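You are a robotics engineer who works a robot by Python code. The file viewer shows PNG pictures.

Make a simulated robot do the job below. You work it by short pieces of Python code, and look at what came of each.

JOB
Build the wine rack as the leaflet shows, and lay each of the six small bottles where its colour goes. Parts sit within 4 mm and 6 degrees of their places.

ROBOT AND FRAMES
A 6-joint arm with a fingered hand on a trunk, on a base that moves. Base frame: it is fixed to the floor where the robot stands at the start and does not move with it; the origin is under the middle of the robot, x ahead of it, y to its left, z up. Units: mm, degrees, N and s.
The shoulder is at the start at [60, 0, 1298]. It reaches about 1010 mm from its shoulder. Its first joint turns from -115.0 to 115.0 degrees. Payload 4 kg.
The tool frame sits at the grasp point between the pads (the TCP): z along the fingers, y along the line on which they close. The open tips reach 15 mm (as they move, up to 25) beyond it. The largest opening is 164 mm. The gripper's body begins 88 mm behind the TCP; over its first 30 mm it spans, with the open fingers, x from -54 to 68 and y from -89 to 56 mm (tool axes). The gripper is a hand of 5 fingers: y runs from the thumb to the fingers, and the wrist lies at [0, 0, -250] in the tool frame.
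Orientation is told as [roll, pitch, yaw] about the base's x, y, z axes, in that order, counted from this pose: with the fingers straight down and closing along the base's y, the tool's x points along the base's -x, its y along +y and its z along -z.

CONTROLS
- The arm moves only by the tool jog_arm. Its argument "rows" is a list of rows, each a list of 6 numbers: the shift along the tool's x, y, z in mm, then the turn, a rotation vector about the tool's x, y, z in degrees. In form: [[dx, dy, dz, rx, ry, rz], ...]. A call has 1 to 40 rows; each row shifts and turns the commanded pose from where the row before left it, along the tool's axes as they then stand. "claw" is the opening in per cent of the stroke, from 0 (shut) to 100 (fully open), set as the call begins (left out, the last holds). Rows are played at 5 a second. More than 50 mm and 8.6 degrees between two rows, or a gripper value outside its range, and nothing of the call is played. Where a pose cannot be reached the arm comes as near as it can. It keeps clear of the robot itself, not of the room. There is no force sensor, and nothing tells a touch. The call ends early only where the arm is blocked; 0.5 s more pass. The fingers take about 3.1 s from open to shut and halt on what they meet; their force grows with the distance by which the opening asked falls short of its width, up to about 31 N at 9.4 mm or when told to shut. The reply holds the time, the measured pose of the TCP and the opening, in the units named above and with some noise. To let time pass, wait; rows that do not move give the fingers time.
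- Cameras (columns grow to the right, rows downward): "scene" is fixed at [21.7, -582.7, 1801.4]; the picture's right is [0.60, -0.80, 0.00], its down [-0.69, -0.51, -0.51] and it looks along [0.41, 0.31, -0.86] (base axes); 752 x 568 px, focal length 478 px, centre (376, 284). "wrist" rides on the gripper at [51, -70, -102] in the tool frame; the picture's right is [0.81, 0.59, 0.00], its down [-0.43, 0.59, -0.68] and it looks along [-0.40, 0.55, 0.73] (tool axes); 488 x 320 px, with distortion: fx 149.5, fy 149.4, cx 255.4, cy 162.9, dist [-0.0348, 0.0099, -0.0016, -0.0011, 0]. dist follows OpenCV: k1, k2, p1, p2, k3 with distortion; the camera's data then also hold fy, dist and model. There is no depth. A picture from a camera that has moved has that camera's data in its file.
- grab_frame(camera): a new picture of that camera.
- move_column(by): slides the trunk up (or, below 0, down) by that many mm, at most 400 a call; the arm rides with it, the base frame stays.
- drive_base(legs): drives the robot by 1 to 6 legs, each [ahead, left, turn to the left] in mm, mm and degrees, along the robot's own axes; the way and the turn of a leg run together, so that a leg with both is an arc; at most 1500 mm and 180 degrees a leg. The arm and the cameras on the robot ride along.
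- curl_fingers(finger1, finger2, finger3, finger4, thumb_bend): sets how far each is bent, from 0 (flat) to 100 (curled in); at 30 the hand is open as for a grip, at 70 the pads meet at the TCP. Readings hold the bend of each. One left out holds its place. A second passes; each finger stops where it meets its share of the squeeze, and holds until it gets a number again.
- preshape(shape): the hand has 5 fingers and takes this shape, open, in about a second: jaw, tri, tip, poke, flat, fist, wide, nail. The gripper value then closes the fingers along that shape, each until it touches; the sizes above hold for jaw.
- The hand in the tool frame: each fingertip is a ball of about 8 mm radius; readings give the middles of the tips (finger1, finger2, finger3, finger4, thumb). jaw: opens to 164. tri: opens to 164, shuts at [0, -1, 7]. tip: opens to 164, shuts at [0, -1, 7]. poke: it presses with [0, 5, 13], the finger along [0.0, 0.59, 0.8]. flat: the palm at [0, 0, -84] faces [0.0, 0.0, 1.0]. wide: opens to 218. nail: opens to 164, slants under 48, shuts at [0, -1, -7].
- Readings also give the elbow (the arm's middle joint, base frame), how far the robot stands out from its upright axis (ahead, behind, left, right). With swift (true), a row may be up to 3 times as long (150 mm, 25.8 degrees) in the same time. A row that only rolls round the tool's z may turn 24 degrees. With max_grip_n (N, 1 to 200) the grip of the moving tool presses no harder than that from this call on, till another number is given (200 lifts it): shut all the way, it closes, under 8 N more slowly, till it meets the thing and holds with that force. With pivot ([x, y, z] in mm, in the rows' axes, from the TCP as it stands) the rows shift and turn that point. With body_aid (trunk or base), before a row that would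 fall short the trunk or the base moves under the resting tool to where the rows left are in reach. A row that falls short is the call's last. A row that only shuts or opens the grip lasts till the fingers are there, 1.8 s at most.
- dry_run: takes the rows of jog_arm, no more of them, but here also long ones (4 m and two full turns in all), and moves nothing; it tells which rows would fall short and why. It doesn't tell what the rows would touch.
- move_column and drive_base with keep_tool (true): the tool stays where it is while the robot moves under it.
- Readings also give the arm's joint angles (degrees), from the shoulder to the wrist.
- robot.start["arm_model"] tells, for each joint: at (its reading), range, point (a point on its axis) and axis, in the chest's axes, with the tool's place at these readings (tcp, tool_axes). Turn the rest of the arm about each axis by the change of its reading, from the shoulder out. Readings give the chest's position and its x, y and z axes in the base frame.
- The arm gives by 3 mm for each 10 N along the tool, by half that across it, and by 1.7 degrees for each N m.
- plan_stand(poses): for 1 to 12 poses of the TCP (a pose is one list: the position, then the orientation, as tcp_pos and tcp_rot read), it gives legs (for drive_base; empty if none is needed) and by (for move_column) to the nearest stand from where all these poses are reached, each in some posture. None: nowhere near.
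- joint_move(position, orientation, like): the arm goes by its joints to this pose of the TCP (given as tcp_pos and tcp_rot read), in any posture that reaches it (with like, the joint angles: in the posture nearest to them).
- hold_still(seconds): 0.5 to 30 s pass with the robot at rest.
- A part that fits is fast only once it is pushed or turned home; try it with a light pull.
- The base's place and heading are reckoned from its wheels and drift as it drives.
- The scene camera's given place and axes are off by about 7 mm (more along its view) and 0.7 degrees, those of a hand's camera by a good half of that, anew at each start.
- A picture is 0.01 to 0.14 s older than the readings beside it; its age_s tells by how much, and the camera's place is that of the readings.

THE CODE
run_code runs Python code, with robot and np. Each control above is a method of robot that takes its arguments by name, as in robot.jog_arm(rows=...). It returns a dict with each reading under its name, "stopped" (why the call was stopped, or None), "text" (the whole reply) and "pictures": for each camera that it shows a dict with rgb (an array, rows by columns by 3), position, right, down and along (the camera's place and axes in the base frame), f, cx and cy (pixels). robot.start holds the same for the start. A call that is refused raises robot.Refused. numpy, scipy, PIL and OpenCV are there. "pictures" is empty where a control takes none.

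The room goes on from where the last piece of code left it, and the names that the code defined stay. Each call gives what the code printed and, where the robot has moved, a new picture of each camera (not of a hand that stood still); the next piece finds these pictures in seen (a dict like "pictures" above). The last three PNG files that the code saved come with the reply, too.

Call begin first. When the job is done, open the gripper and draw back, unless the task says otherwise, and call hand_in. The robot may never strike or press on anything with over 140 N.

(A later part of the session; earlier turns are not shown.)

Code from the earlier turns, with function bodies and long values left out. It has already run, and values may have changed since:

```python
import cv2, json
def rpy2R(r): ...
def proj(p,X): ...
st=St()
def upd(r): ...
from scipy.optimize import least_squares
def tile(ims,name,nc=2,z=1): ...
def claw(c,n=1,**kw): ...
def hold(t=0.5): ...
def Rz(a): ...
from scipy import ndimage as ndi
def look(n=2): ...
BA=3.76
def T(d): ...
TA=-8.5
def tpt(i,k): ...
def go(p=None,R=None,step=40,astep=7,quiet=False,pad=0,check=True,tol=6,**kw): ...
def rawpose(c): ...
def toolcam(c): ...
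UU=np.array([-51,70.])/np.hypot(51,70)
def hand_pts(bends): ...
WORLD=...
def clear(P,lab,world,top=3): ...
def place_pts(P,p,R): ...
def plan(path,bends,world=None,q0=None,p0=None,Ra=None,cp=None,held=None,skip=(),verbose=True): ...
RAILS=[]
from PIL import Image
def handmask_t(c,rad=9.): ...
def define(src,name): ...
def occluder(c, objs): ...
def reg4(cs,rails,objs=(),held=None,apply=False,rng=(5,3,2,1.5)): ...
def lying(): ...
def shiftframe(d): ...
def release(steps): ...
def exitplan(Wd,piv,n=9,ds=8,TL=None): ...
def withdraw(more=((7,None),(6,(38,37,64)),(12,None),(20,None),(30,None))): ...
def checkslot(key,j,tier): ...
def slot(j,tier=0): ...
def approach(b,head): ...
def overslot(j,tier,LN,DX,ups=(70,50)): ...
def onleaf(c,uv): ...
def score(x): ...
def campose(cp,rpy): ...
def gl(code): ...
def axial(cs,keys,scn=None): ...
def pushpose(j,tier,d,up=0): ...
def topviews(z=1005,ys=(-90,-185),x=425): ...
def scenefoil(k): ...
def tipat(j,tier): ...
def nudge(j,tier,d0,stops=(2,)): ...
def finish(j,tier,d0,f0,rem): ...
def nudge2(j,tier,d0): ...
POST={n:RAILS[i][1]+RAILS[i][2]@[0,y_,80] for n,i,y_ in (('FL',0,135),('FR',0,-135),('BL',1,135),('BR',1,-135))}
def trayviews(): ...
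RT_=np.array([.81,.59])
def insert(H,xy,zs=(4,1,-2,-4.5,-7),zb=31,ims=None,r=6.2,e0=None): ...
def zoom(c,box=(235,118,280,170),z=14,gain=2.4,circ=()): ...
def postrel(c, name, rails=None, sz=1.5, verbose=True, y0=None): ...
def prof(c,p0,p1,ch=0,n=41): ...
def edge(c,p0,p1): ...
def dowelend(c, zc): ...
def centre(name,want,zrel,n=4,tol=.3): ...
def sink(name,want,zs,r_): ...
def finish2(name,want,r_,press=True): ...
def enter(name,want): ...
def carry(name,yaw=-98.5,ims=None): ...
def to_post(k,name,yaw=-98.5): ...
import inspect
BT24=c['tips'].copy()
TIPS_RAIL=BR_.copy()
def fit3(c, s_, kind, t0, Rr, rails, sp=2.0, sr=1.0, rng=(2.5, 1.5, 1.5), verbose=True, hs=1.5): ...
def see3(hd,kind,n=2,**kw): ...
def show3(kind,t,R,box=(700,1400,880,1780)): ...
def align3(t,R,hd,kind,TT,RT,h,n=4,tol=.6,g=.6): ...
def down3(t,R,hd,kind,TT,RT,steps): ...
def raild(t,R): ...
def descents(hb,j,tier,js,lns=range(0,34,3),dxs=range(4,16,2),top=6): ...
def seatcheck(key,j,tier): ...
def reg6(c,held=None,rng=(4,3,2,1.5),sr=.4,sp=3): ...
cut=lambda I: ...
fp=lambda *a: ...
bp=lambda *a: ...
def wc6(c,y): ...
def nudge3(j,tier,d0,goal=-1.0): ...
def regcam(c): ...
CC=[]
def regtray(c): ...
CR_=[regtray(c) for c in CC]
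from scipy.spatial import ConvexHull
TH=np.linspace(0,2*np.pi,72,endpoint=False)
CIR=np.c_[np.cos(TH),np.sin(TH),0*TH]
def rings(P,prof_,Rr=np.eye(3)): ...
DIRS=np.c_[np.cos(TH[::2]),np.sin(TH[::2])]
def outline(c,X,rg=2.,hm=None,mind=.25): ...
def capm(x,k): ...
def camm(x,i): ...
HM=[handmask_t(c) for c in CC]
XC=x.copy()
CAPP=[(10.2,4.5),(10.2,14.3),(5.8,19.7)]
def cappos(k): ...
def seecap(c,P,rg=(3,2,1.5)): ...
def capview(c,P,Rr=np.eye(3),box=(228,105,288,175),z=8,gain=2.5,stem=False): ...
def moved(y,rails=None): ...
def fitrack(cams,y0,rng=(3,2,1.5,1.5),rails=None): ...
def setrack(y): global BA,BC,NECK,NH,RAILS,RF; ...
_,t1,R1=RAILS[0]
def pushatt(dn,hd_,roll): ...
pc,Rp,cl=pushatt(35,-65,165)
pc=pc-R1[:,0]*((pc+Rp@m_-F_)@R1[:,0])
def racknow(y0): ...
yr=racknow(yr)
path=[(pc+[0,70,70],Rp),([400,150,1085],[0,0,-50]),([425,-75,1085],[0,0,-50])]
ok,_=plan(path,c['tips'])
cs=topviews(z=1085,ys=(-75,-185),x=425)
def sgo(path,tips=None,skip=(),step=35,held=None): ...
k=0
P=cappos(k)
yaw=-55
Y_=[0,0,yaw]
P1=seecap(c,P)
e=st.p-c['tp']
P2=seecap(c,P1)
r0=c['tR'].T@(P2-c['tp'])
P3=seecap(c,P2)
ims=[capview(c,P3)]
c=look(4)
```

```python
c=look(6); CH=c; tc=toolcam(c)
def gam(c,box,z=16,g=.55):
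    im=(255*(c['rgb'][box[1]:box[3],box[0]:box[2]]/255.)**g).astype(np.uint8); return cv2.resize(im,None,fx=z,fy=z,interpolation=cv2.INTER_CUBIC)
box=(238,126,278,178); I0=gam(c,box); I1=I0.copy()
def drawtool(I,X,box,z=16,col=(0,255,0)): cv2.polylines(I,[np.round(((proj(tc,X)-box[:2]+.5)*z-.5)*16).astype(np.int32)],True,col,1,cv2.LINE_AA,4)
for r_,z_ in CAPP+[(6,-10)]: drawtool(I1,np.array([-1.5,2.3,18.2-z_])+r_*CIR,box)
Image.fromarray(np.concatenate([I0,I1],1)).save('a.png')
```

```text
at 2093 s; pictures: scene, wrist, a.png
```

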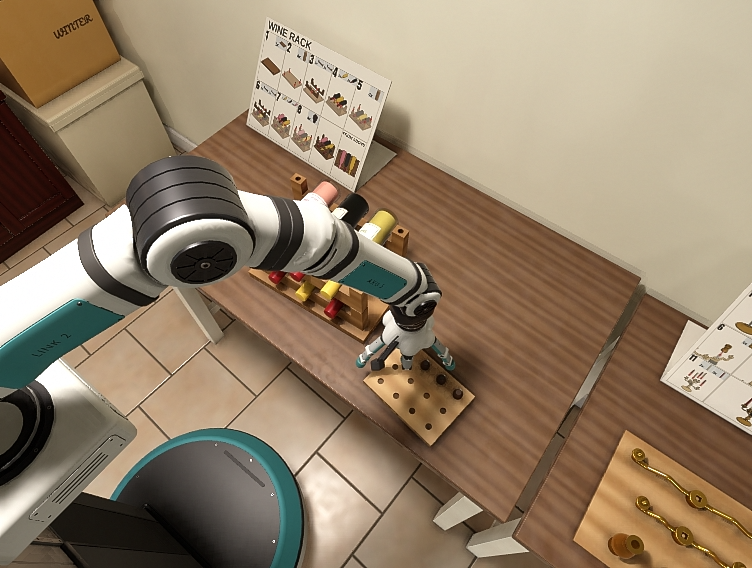

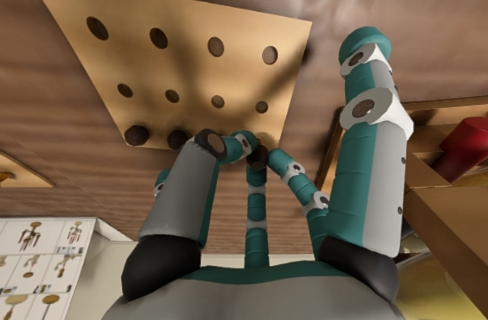

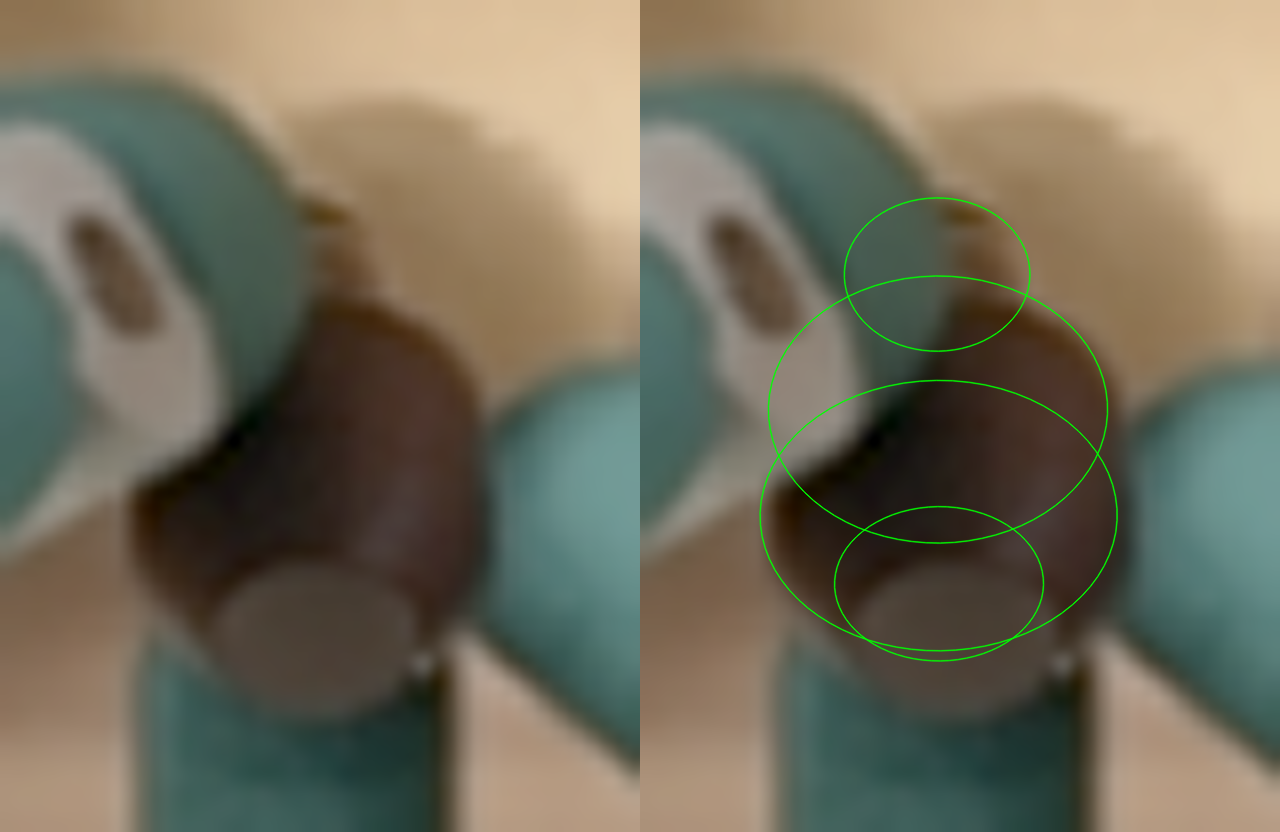

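```python
def inv_(c): d=dict(c); d['rgb']=255-c['rgb']; return d
ZS=np.array([3,5,7,9,11,13,15,17,19.]); x=np.r_[np.sqrt(np.clip(11**2-(ZS-11)**2,20,None)),5.8,21.,np.zeros(8),XC[13:]]; nz=len(ZS)
def capm2(x,k,top=False):
    P=tpt(2,k)-[0,0,20]+np.r_[x[nz+2+2*k:nz+4+2*k],0]; return rings(P,([] if top else list(zip(x[:nz],ZS)))+[(x[nz],x[nz+1])])
def camm2(x,i): return CR_[i] if i<3 else wc6(CC[i],np.r_[[2.2,-1.3,2.2]+x[nz+10+3*(i-3):nz+13+3*(i-3)],0,0,-.2])
for rg in (2.5,2,1.5,1.5):
    M=[(i,k,False,*outline(camm2(x,i),capm2(x,k),rg,HM[i])) for i in range(6) for k in range(4)]+[(i,k,True,*outline(inv_(camm2(x,i)),capm2(x,k,True),min(rg,1.5),HM[i])) for i,k in ((0,0),(0,1),(1,1),(3,0),(3,1),(3,2),(4,0),(4,1),(5,1),(5,2))]; M=[m for m in M if m[3].sum()>12]
    def f(x): return np.concatenate([(((proj(camm2(x,i),capm2(x,k,tp_))@DIRS.T).max(0)-s)*w)[ok]/.3 for i,k,tp_,ok,s,w in M]+[x[nz+2:nz+10]/.6,x[nz+10:]/1.2,np.diff(x[:nz],3)/.5,np.clip(np.diff(x[:nz],2),0,None)/.05])
    so=least_squares(f,x,loss='soft_l1'); x=so.x
print(np.round(x[:nz],2),np.round(x[nz:],2),np.sqrt(np.mean(so.fun**2))); XC2=x.copy()
ims=[]
for i,k in ((0,3),(1,1),(2,3),(3,0),(3,3),(4,1),(5,1),(5,3)):
    c=camm2(x,i); X=capm2(x,k); uv=proj(c,X); b0=np.maximum(uv.mean(0).astype(int)-24,0); bx=(b0[0],b0[1],b0[0]+48,b0[1]+48); I=gam(c,bx,9)
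    for U in (uv[ConvexHull(uv).vertices],proj(c,capm2(x,k,True))): cv2.polylines(I,[np.round(((U-b0+.5)*9-.5)*16).astype(np.int32)],True,(0,255,0),1,cv2.LINE_AA,4)
    ims.append(I)
Image.fromarray(np.concatenate([np.concatenate(ims[:4],1),np.concatenate(ims[4:],1)],0)).save('a.png')
```

```text
[ 9.3 10.3 10.3 10.3 10.3 10.3 10.3  9.2  7.1] [ 5.5 20.7 -0.1  0.2 -0.   0.1  0.   0.   0.   0.  -0.1 -1.4  0.7  0.1 -1.3 -0.9 -0.9 -0.  -0.8] 0.5332157254453277
at 2093 s; pictures: a.png
```

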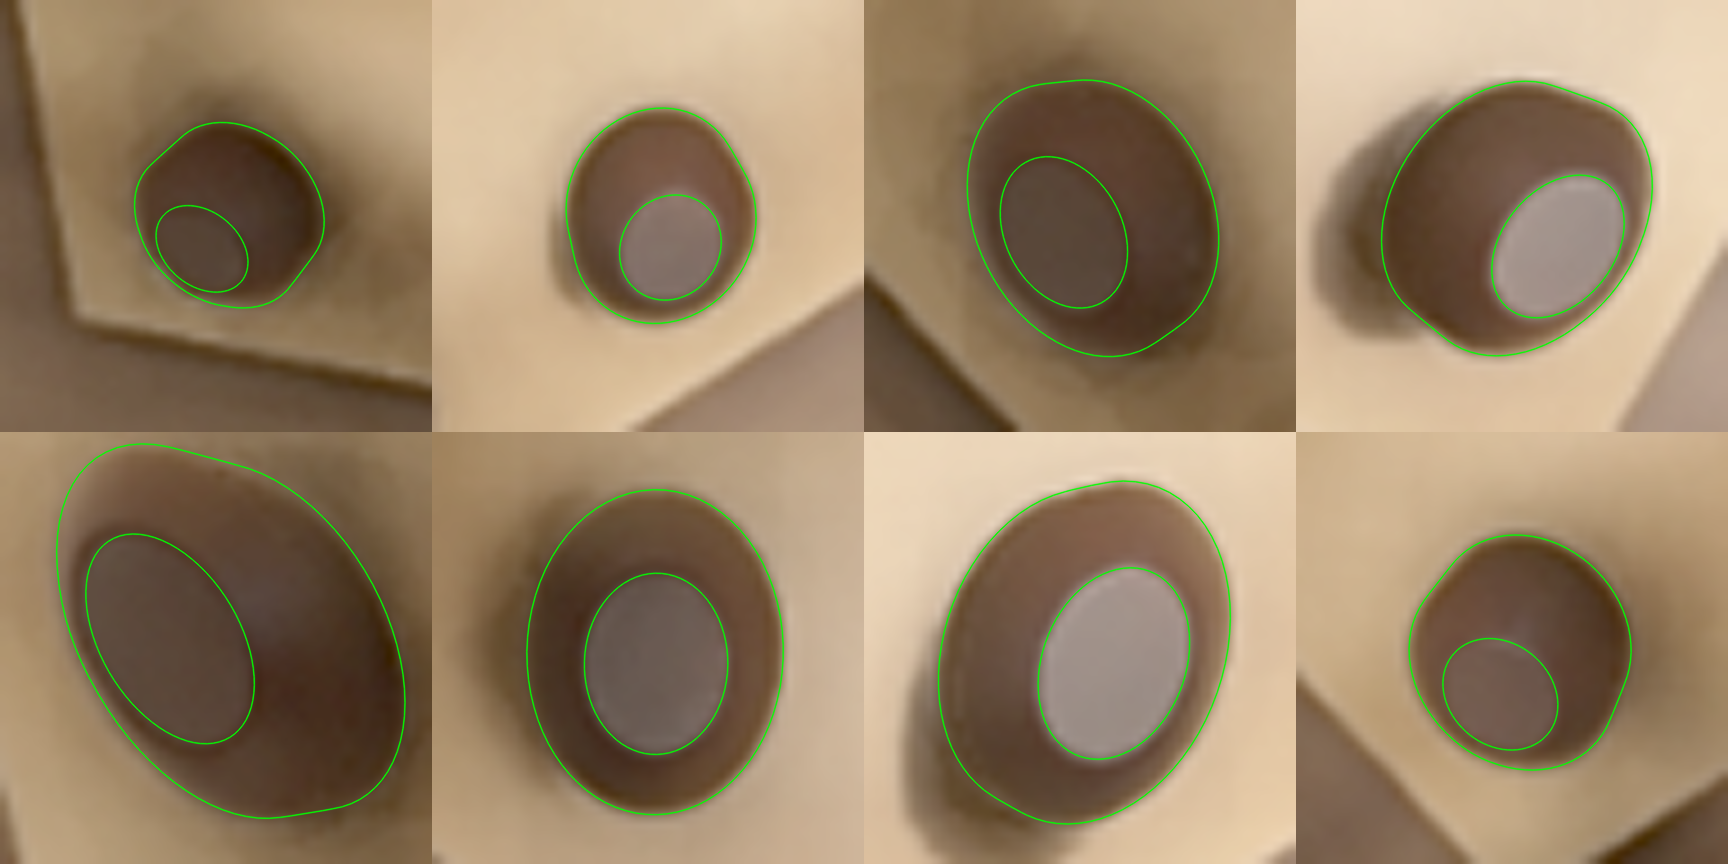

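```python
CAPP=[(10.15,4.5),(10.15,15.2),(5.5,20.7)]
def outline2(c,X,sel,rg,ch,sign=1,mn=4):
    uv=proj(c,X); i=(uv@DIRS.T).argmax(0); P0=uv[i]; ss=np.arange(-rg-.5,rg+.51,.25); P=P0[:,None]+DIRS[:,None]*ss[None,:,None]
    pr=ndi.map_coordinates(ch,[P[...,1],P[...,0]],order=1); g=sign*(pr[:,4:]-pr[:,:-4]); s2=ss[2:-2]; j=g.argmax(1); gm=g.max(1)
    wv=np.clip(g-.5*gm[:,None],0,None)*(np.abs(s2[None]-s2[j][:,None])<1.3); e=(wv*s2).sum(1)/(wv.sum(1)+1e-9); ang=np.degrees(TH[::2]); ok=(gm>mn)&(j>0)&(j<len(s2)-1)&np.any([((ang-a)%360)<=(b_-a)%360 for a,b_ in sel],0)
    return ok,(P0*DIRS).sum(1)+e
def capose(y):
    # y: UU, right, z of the head's middle; lean toward UU and right (degrees) ; returns foot point P and axes (cap's up = -tool z)
    m=np.r_[y[0]*UU+y[1]*RT_,y[2]]; a=np.r_[np.radians(y[3])*UU+np.radians(y[4])*RT_,-1.]; a/=np.linalg.norm(a); e1=np.cross([0,1.,0],a); e1/=np.linalg.norm(e1); return m-a*10,np.c_[e1,np.cross(a,e1),a]
def fitcap(c,y0=(.5,1,5,0,0),show=True):
    tc=toolcam(c); L=255*(c['rgb'].astype(float)/255)**.55; G=L[...,1]; y=np.array(y0,float); pri=np.array([.5,1,5.5,0,0]); sg=np.array([1,1,4,4,4])
    for rg in (2.5,1.5,1.2):
        P,Rr=capose(y); A=outline2(tc,rings(P,CAPP,Rr),[(275,350),(60,190)],rg,G); B=outline2(tc,rings(P,CAPP[2:],Rr),[(170,10)],min(rg,2),G,-1,2.5)
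        def f(y):
            P,Rr=capose(y); return np.r_[((proj(tc,rings(P,CAPP,Rr))@DIRS.T).max(0)-A[1])[A[0]]/.35,((proj(tc,rings(P,CAPP[2:],Rr))@DIRS.T).max(0)-B[1])[B[0]]/.3,(y-pri)/sg]
        so=least_squares(f,y,loss='soft_l1'); y=so.x
    print('cap UU,right,z,leans',np.round(y,2).tolist(),'sd',np.round(np.sqrt(np.diag(np.linalg.inv(so.jac.T@so.jac))),2).tolist(),A[0].sum(),B[0].sum(),'rms %.2f'%np.sqrt(np.mean(so.fun**2))); return y
def drawcap(c,y,box=(238,126,278,178),z=16,zs=-9.):
    tc=toolcam(c); I=gam(c,box,z); P,Rr=capose(y); uv=proj(tc,rings(P,CAPP,Rr))
    for U in (uv[ConvexHull(uv).vertices],proj(tc,rings(P,CAPP[2:],Rr)),proj(tc,rings(P,[(6,zs)],Rr))): cv2.polylines(I,[np.round(((U-box[:2]+.5)*z-.5)*16).astype(np.int32)],True,(0,255,0),1,cv2.LINE_AA,4)
    return I
yc=fitcap(CH); Image.fromarray(np.concatenate([gam(CH,(238,126,278,178)),drawcap(CH,yc)],1)).save('a.png')
P,Rr=capose(yc); print('stem end',P+Rr@[0,0,-10])
```

```text
cap UU,right,z,leans [3.52, 1.06, 7.88, 7.44, 0.44] sd [0.71, 0.16, 0.88, 1.4, 0.83] 15 20 rms 0.82
stem end [ 0.2  1.3 27.7]
at 2093 s; pictures: a.png
```

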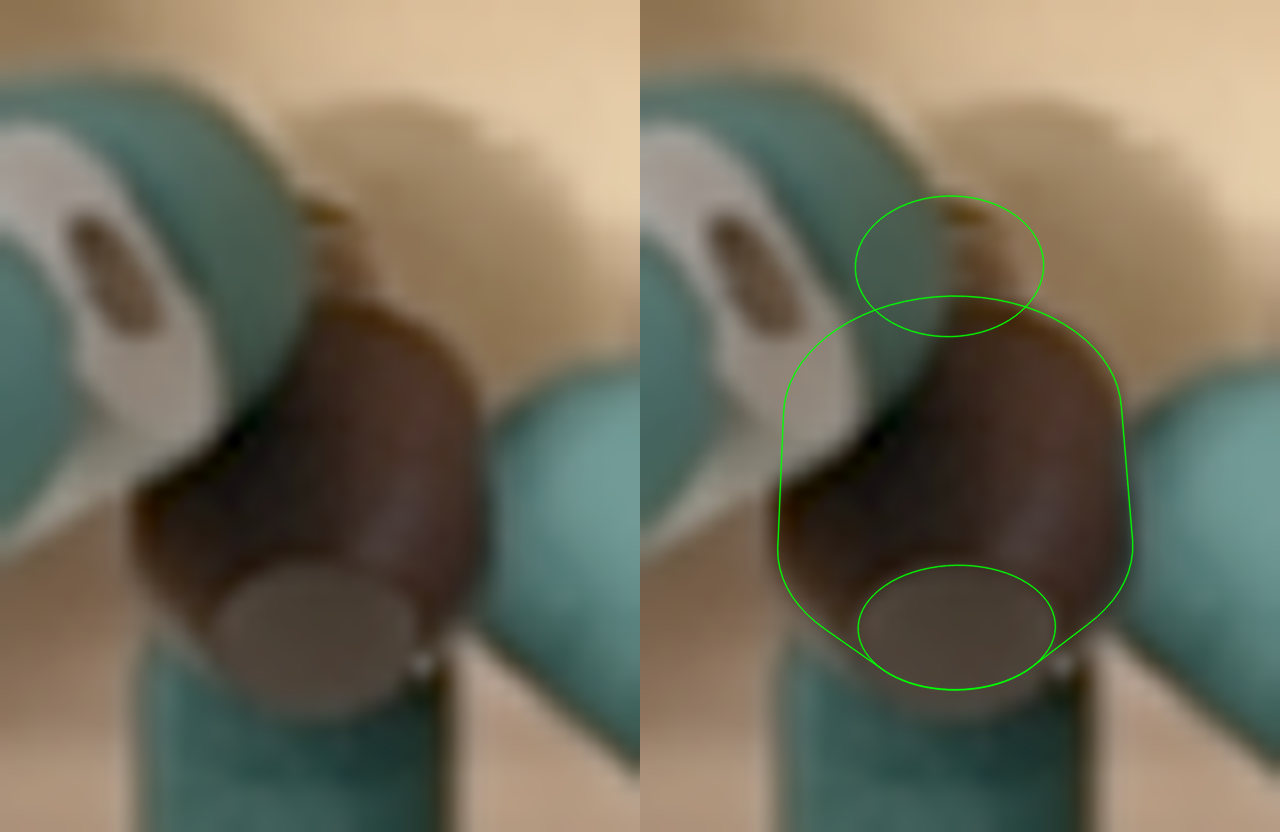

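```python
src=inspect.getsource(postrel).replace("hm[132:185,238:266]=True","hm[132:185,238:266]=True; hm[141:185,238:272]=True"); define(src,'postrel')
heldc=np.array([[0,1,8,10.5],[0,1,22,6.]]); name='FR2'; H=POST[name]; Yp=[0,0,-98.5]
sgo([([st.p[0],st.p[1],1050],st.R),([H[0],H[1],1050],Yp)],held=heldc); sgo([(H+[0,0,48],Yp)],step=10,held=heldc)
r_=centre(name,3.5*RT_+1.2*UU,37,n=3,tol=.8); c=look(6); CH2=c
Image.fromarray(np.concatenate([gam(c,(238,120,278,178),14),drawcap(c,[1,1,5.5,0,0],box=(238,120,278,178),z=14)],1)).save('a.png')
```

```text
n 289 68 shift [ 0.  -0.8  0.1] hole in tool [-0.64, 0.85, 46.86] UU 1.07 right -0.01 px [255.88, 131.91] rms 0.26
n 243 40 shift [-0.2 -0.4 -0. ] hole in tool [3.48, 2.36, 37.5] UU -0.14 right 4.22 px [259.86, 135.53] rms 0.26
n 253 40 shift [ 0.2 -1.3  0.4] hole in tool [2.26, 3.54, 37.99] UU 1.53 right 3.92 px [259.54, 136.61] rms 0.26
at 2102 s; pictures: scene, wrist, a.png
```

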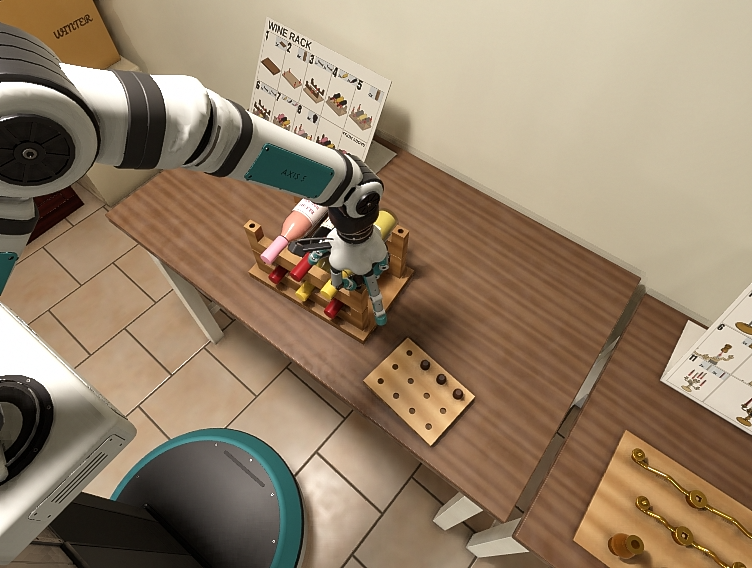

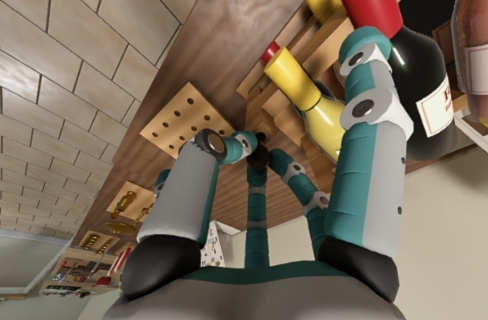

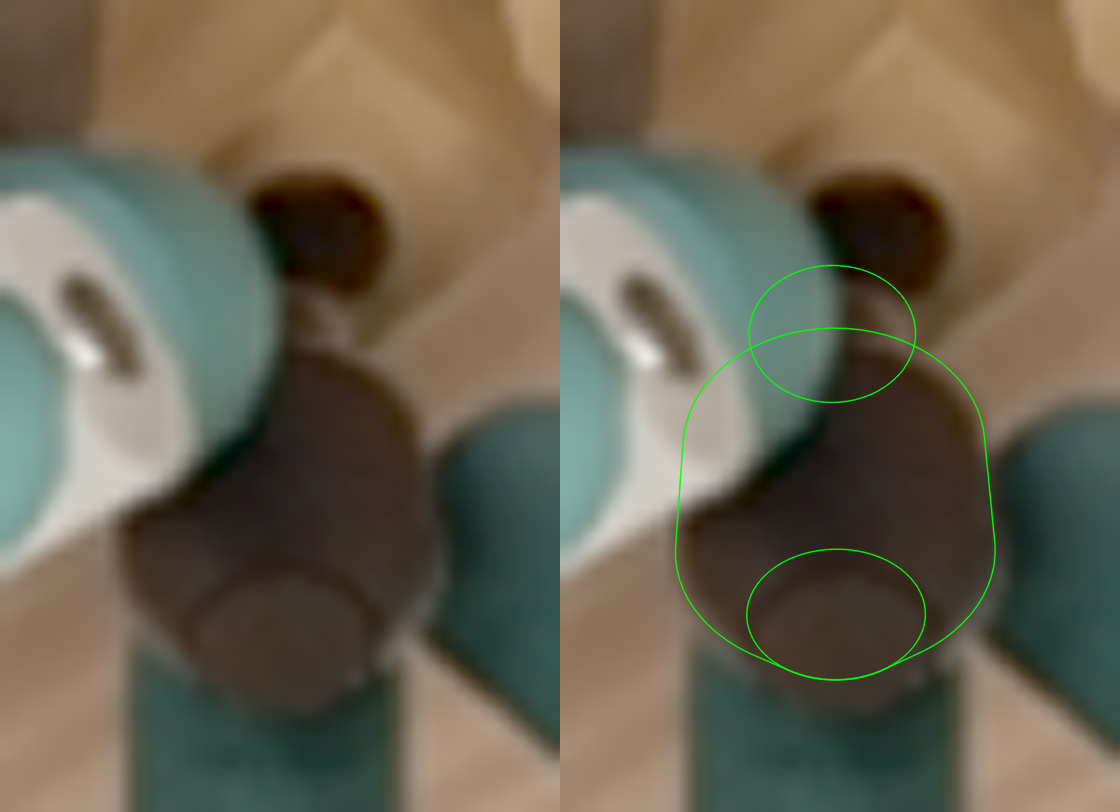

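```python
def sinkc(name,want,zs,r_):
    I_=[]
    for dz in zs:
        e=np.clip(r_[:2]-want,-.6,.6)*.6; go(st.p+st.R@np.r_[e,dz],step=1.5,quiet=True); c=look(3); st.c=c; r2,Hn,y=postrel(c,name); I_.append(gam(c,(238,120,278,178),9)); st.lag+=dz-(r_[2]-r2[2]); r_=r2; print('   lag %.1f'%st.lag)
        if st.lag>2.0: print('resists'); break
    Image.fromarray(np.concatenate(I_,1)).save('a.png'); return r_
want=.9*UU+1.2*RT_
centre(name,want,30,n=2,tol=.5); r_=centre(name,want,26.5,n=5); st.lag=0; r_=sinkc(name,want,(2,2,2,2),r_)
```

```text
n 261 42 shift [ 0.1 -1.2  0.6] hole in tool [2.34, 3.45, 37.8] UU 1.41 right 3.93 px [259.56, 136.61] rms 0.26
n 233 29 shift [ 1.2 -1.2 -0.3] hole in tool [0.48, 1.19, 31.23] UU 0.67 right 1.09 px [256.98, 139.47] rms 0.27
n 224 33 shift [-0.5 -0.6  0.4] hole in tool [0.24, 1.5, 30.09] UU 1.07 right 1.08 px [256.97, 140.4] rms 0.27
n 215 29 shift [ 0.1 -1.4  0.1] hole in tool [-0.47, 2.38, 28.36] UU 2.20 right 1.02 px [256.92, 142.26] rms 0.28
n 210 28 shift [-0.4 -0.8 -0. ] hole in tool [0.29, 0.65, 25.93] UU 0.35 right 0.62 px [256.56, 142.13] rms 0.28
n 194 29 shift [ 0.3 -0.7  0.8] hole in tool [0.5, 1.86, 26.23] UU 1.21 right 1.50 px [257.42, 142.66] rms 0.24
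n 214 27 shift [ 0.5 -0.9 -0. ] hole in tool [0.99, 1.35, 25.04] UU 0.51 right 1.60 px [257.54, 142.78] rms 0.26
n 209 22 shift [ 0.1 -1.7  0.5] hole in tool [-0.62, 1.08, 25.11] UU 1.24 right 0.14 px [256.09, 143.33] rms 0.27
   lag 2.1
resists
at 2112 s; pictures: scene, wrist, a.png
```

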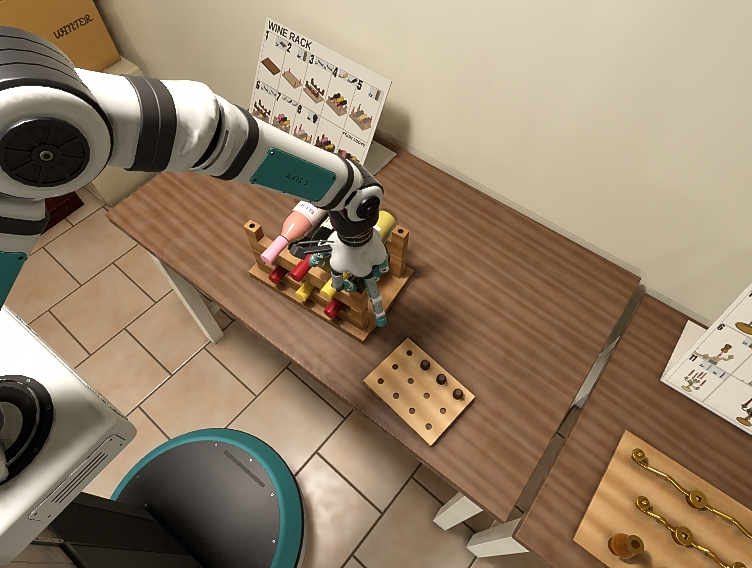

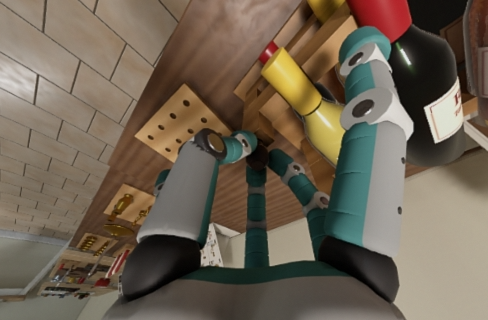

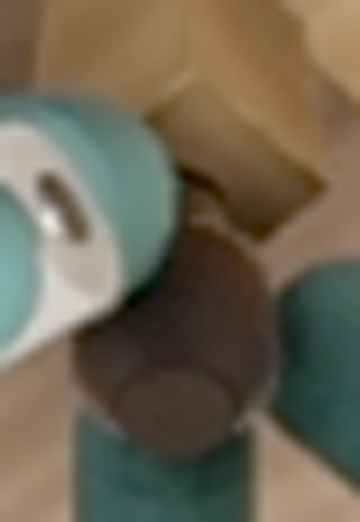

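```python
ca=look(5); ra,_,_=postrel(ca,name); print(st.p-ca['tp'])
go(st.p+st.R@np.r_[(ra[:2]-want)*.5,1.5],step=1.5,quiet=True); cb=look(5); rb,_,_=postrel(cb,name); print(st.p-cb['tp'])
bx=(244,126,274,174); Image.fromarray(np.concatenate([gam(c_,bx,18,.45) for c_ in (CH2,ca,cb)],1)).save('a.png')
```

```text
n 210 24 shift [ 0.1 -1.7  0.5] hole in tool [-0.61, 1.11, 25.04] UU 1.26 right 0.17 px [256.11, 143.38] rms 0.29
[0.4 1.1 1. ]
n 196 24 shift [ 0.3 -0.9  0. ] hole in tool [0.58, 1.28, 23.4] UU 0.70 right 1.22 px [257.18, 143.87] rms 0.24
[0.4 1.1 1.6]
at 2114 s; pictures: scene, wrist, a.png
```

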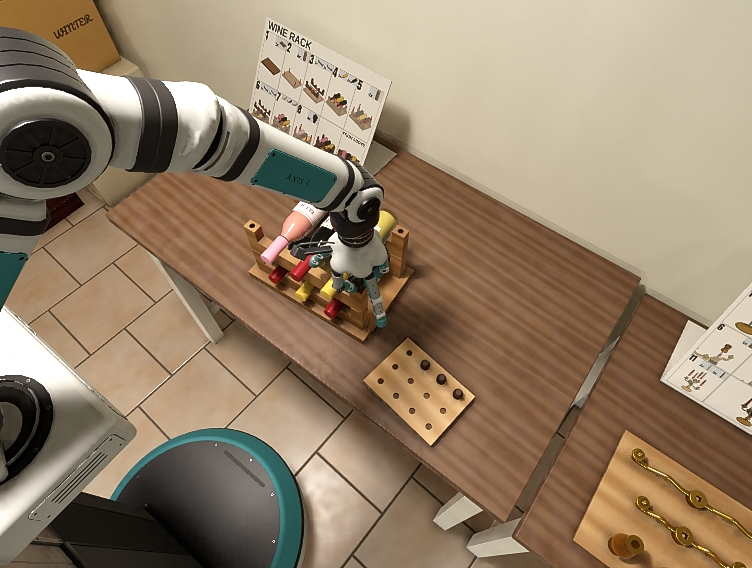

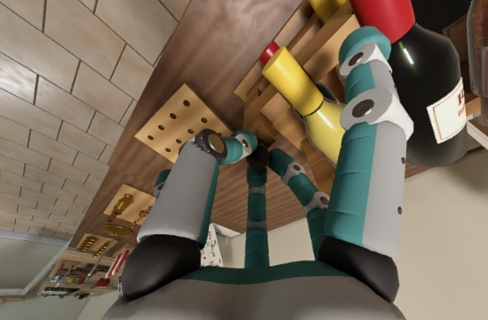

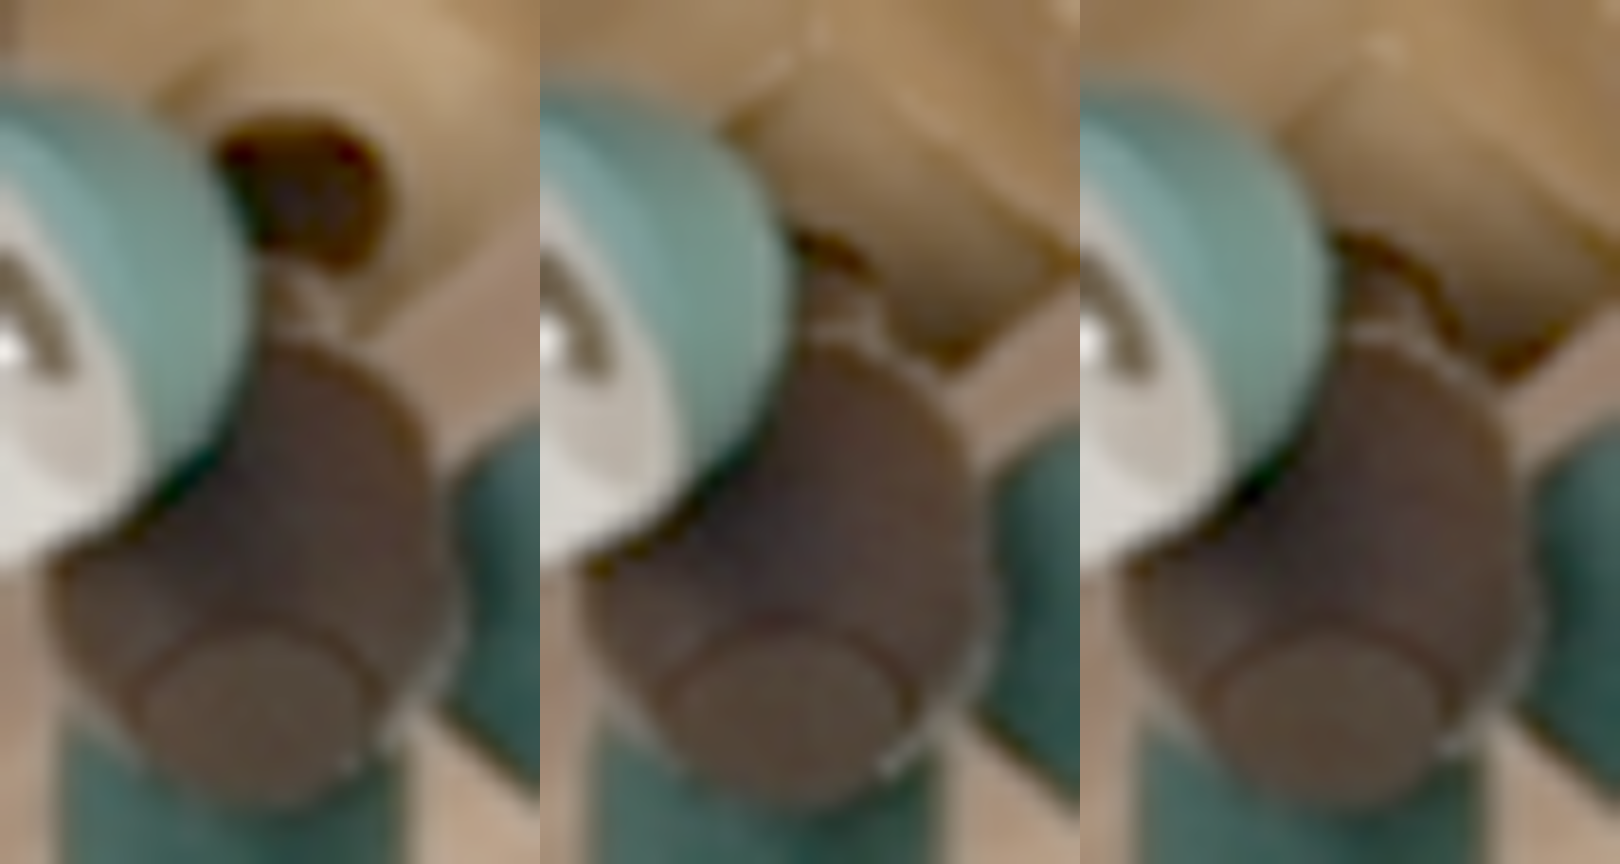

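```python
want=1.2*UU+.5*RT_; go(st.p+st.R@np.r_[(rb[:2]-want)*.6,0],quiet=True); st.lag=0; r_=sinkc(name,want,(1.5,1.5,1.5,1.5),np.r_[want,rb[2]])
```

```text
n 203 20 shift [ 0.3 -0.8 -0. ] hole in tool [0.16, 1.66, 21.74] UU 1.25 right 1.11 px [257.07, 145.3] rms 0.23
   lag -0.2
n 191 15 shift [ 0.2 -0.8  0.2] hole in tool [0.03, 1.17, 19.8] UU 0.93 right 0.72 px [256.69, 146.2] rms 0.23
   lag -0.6
n 183 15 shift [ 1.2 -0.2 -0. ] hole in tool [-0.12, 0.66, 18.55] UU 0.61 right 0.30 px [256.28, 146.69] rms 0.25
   lag -0.3
n 180 12 shift [ 0.8 -0.6 -0.3] hole in tool [-0.06, 1.75, 16.86] UU 1.44 right 0.98 px [256.98, 148.43] rms 0.24
   lag -0.5
at 2119 s; pictures: scene, wrist, a.png
```

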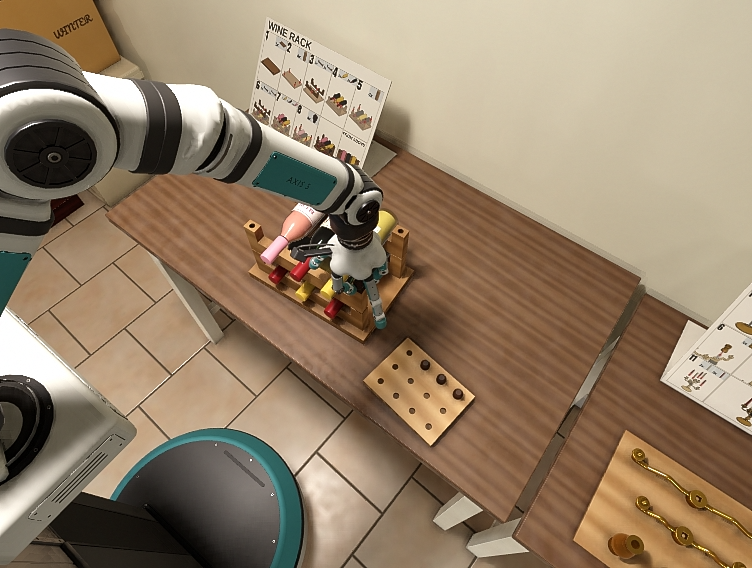

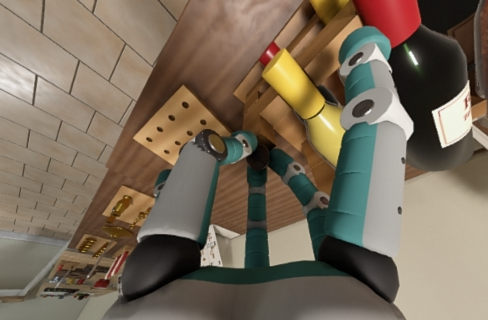

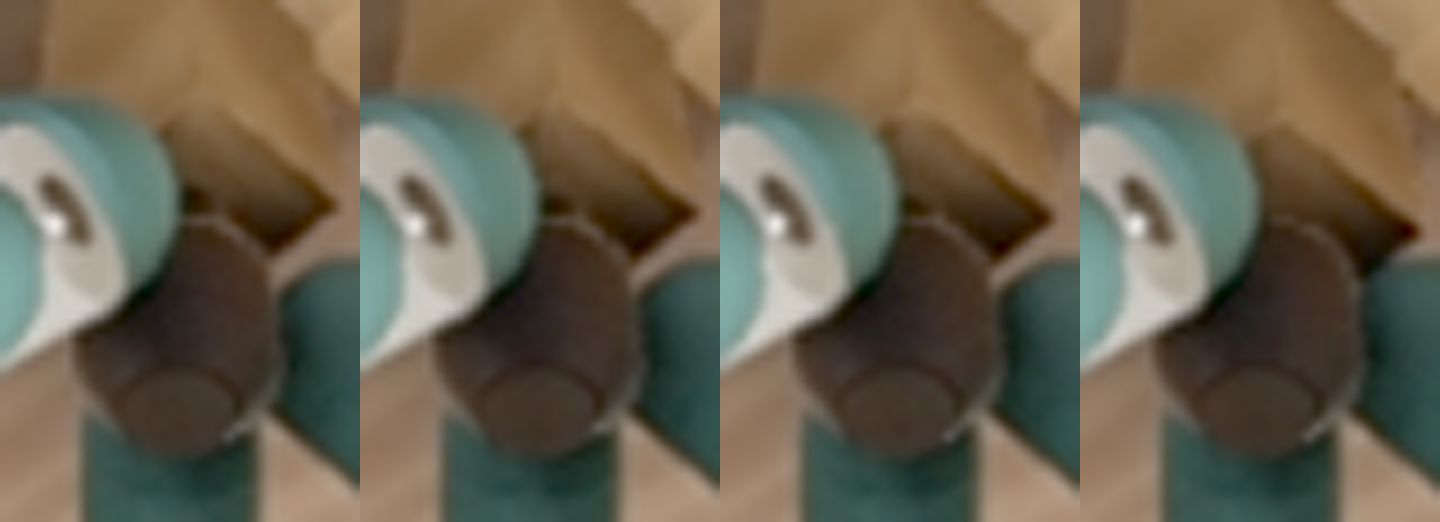

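```python
def capheight(c,name,verbose=True):
    r_,Hn,y=postrel(c,name,verbose=False); hm=handmask_t(c); x=np.array([0,0,-3.])
    for rg in (4,2.5,1.5):
        ok,s,w=outline(c,rings(Hn+x,CAPP),rg,hm)
        so=least_squares(lambda x:np.r_[(((proj(c,rings(Hn+x,CAPP))@DIRS.T).max(0)-s)*w)[ok]/.3,x[:2]/.25,(x[2]+3)/8],x,loss='soft_l1'); x=so.x
    if verbose: print(name,'head over the post %.1f'%(x[2]+4.5),'xy',np.round(x[:2],1),'n',ok.sum(),'rms %.2f'%np.sqrt(np.mean(so.fun**2)))
    uv=proj(c,Hn+[0,0,6])[0].astype(int); b0=np.maximum(uv-[28,30],0); bx=(b0[0],b0[1],b0[0]+56,b0[1]+60); I=gam(c,bx,8); U=proj(c,rings(Hn+[0,0,-4.5],CAPP))
    for V in (U[ConvexHull(U).vertices],proj(c,rings(Hn+[0,0,-4.5],CAPP[2:]))): cv2.polylines(I,[np.round(((V-b0+.5)*8-.5)*16).astype(np.int32)],True,(0,255,0),1,cv2.LINE_AA,4)
    return x[2]+4.5,I
r_=sinkc(name,want,(2,),r_); Hc=st.p+st.R@r_
claw(24,2,max_grip_n=31); hold(.8); go(st.p+[0,0,25],step=6,quiet=True); c=look(3); h1,I1=capheight(c,name)
go(Hc+[0,0,60],step=10,quiet=True); c=look(3); h2,I2=capheight(c,name); Image.fromarray(np.concatenate([I1,I2],1)).save('b.png')
```

```text
n 173 7 shift [0.1 0.1 0.1] hole in tool [-0.55, 1.47, 15.92] UU 1.51 right 0.42 px [256.41, 149.08] rms 0.23
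   lag 0.5
FR2 head over the post -0.2 xy [ 0.1 -0.1] n 30 rms 0.91
FR2 head over the post -0.8 xy [ 0.1 -0.3] n 29 rms 0.78
at 2127 s; pictures: scene, wrist, a.png, b.png
```

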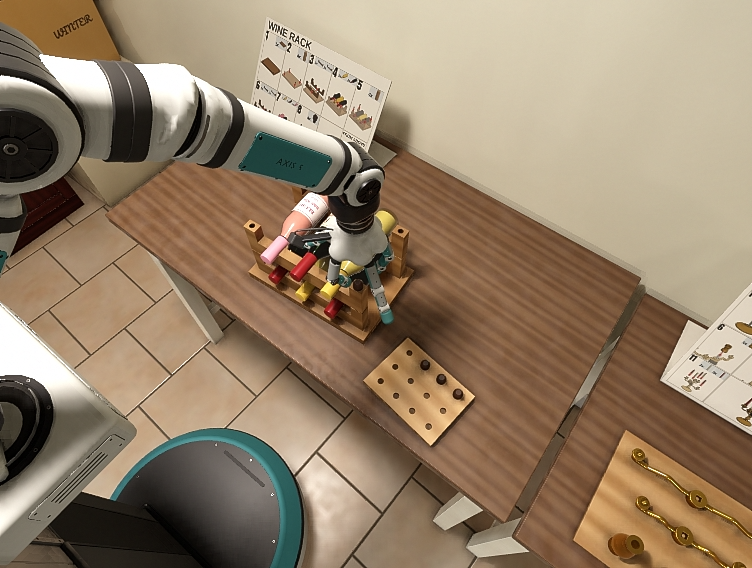

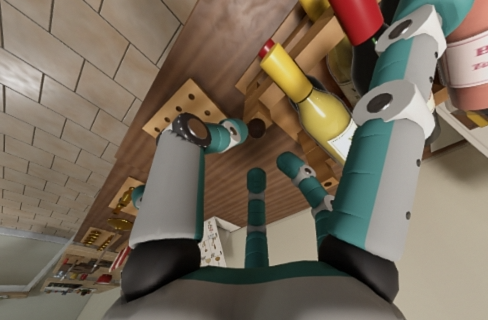

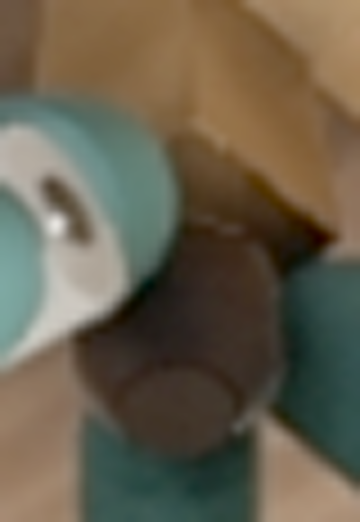

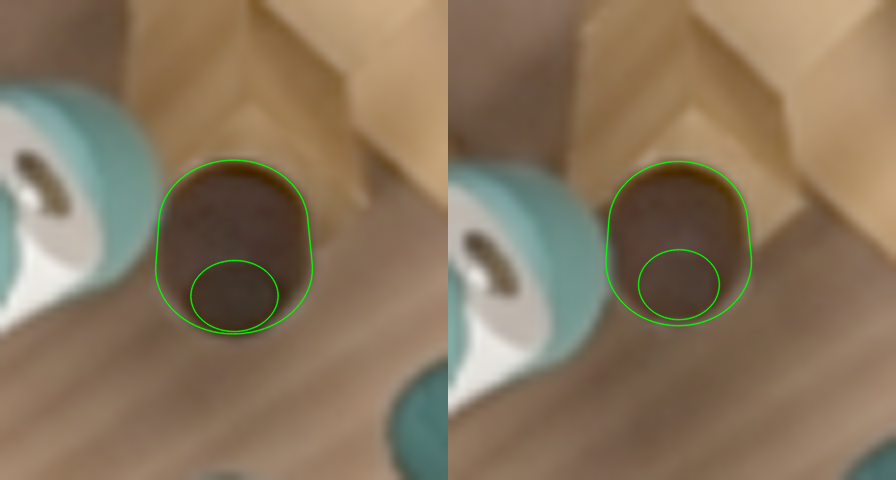

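```python
def presscap(name,Hc):
    claw(0,1,max_grip_n=31); hold(1.2); sgo([(Hc+[0,0,42],st.R)],step=6); c=look(2); r_,Hn,y=postrel(c,name,verbose=False); Hc=st.p+st.R@(r_-[.5,1,0]); e0=(rawpose(c)-st.p)[2]
    go(Hc+[0,0,36],step=3,quiet=True); go(Hc+[0,0,24.5],step=2,quiet=True,tol=14); c=look(2); e1=(rawpose(c)-st.p)[2]; print('press: held up by %.1f; tcp over the post %.1f'%(e1-e0,24.5+e1-e0),c['tips'][[1,2,4]].tolist())
    go(Hc+[0,0,45],step=6,quiet=True); claw(24,1); go(Hc+[0,0,62],step=10,quiet=True); hold(.6); c=look(3); h,I=capheight(c,name); Image.fromarray(I).save('b.png')
    WORLD['top'+name]=('box',POST[name]+[0,0,8],[10,10,8.5],Rz(BA)); return h
presscap(name,Hc)
```

```text
press: held up by 8.9; tcp over the post 33.4 [[6.1, 1.0, 9.4], [-6.2, 2.7, 10.5], [-0.2, -7.1, 6.6]]
FR2 head over the post -1.4 xy [ 0.1 -0.3] n 31 rms 0.98
at 2139 s; pictures: scene, wrist, b.png
```

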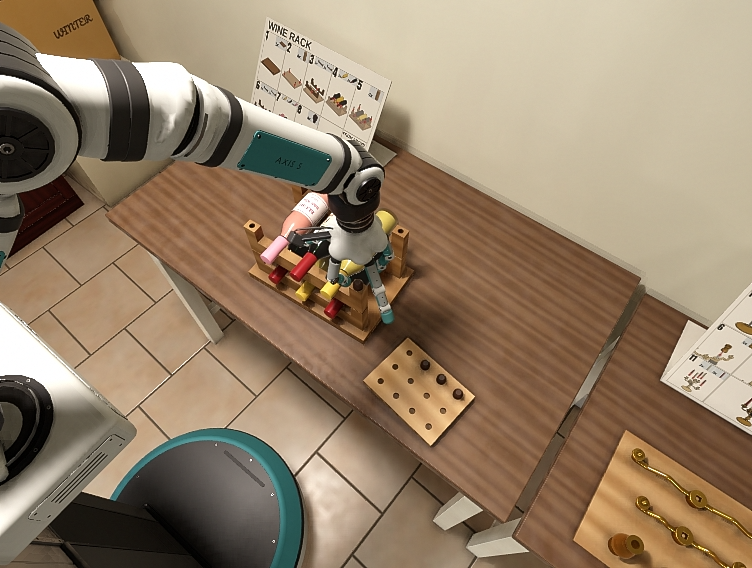

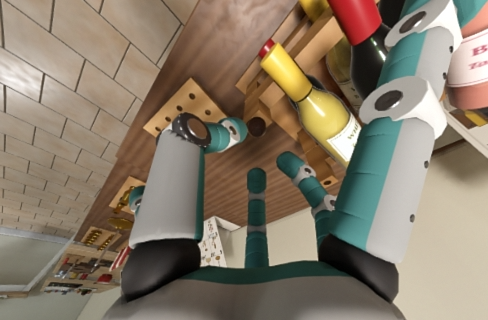

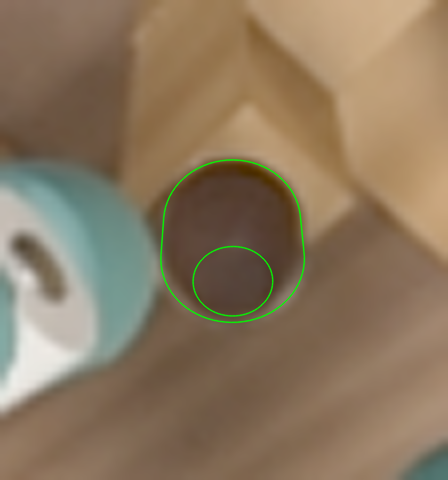

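```python
define(inspect.getsource(presscap).replace('24.5','26.5'),'presscap')
def pickcap(k):
    P=cappos(k)+[1.5,-.2,-.5]; Y_=[0,0,-55]; claw(24,1,max_grip_n=12)
    sgo([([st.p[0],st.p[1],1055],st.R),([P[0],P[1],1055],Y_),(P+[0,0,80],Y_)],tips=BT24); sgo([(P+[0,0,45],Y_)],step=12); c=look(3); P1=seecap(c,P)
    e=st.p-c['tp']; sgo([(P1+[0,0,28]+e,Y_)],step=6); c=look(3); P2=seecap(c,P1); r0=c['tR'].T@(P2-c['tp']); zt=(regtray(c)['tp'][2]-816.5); print('over the tray %.1f'%zt)
    r0[2]=(r0[2]+zt)/2 if abs(r0[2]-zt)<3 else r0[2]
    sgo([(st.p+st.R@(r0-[0,1.2,17.8]),Y_)],step=4,skip=('cap%d'%k,)); c=look(3); P3=seecap(c,P2); r0=c['tR'].T@(P3-c['tp'])
    if np.linalg.norm(r0[:2]-[0,1.2])>1: go(st.p+st.R@np.r_[(r0[:2]-[0,1.2])*.7,0],quiet=True)
    claw(0,1,max_grip_n=12); hold(1.5); WORLD.pop('cap%d'%k); go(st.p+[0,0,16],step=3,quiet=True); go(st.p+[0,0,25],step=8,quiet=True); c=look(2); print(c['tips'][[1,2,4]].tolist())
def tocap(name):
    H=POST[name]; Yp=[0,0,-98.5]
    sgo([([st.p[0],st.p[1],1060],st.R),([H[0],H[1],1060],Yp)],held=heldc); sgo([(H+[0,0,48],Yp)],step=10,held=heldc)
    ok,_=plan([(H+[0,0,15.5],Yp)],np.array(st.r['fingertips']),verbose=False); assert ok
    r_=centre(name,2.5*RT_+3*UU,35,n=3,tol=.8); c=look(6)
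    Image.fromarray(np.concatenate([gam(c,(238,120,278,178),14,.45),drawcap(c,[1.2,1.1,3,0,0],box=(238,120,278,178),z=14),drawcap(CH2,[1.2,1.1,3,0,0],box=(238,120,278,178),z=14)],1)).save('a.png'); return c
pickcap(1); name='BR2'; c=tocap(name)
```

```text
cap n 29 moved [0.4 0.2 0.4] in tool [ 1.4  1.2 42.1] rms 0.61
cap n 29 moved [ 0.2  0.1 -1.1] in tool [-1.2  0.6 28.5] rms 0.52
6 [ 1.1 -1.5  1.8  0.  -0.  -0.3] rms 0.46 6.52
over the tray 27.2
cap n 30 moved [ 1.2 -0.2 -0.8] in tool [-0.4  1.3 19.8] rms 0.42
[[9.7, 11.3, 6.3], [-8.9, 11.4, 6.5], [-0.1, -16.1, 6.1]]
n 234 81 shift [1.5 2.1 0. ] hole in tool [3.75, 1.16, 46.69] UU -1.27 right 3.72 px [259.25, 130.16] rms 0.24
n 140 28 shift [ 1.2  1.8 -1.1] hole in tool [-0.6, 4.64, 37.02] UU 4.10 right 2.25 px [257.97, 139.12] rms 0.22
n 158 31 shift [ 1.6  1.4 -0.9] hole in tool [0.72, 2.97, 35.56] UU 1.98 right 2.34 px [258.1, 138.21] rms 0.22
at 2165 s; pictures: scene, wrist, a.png
```

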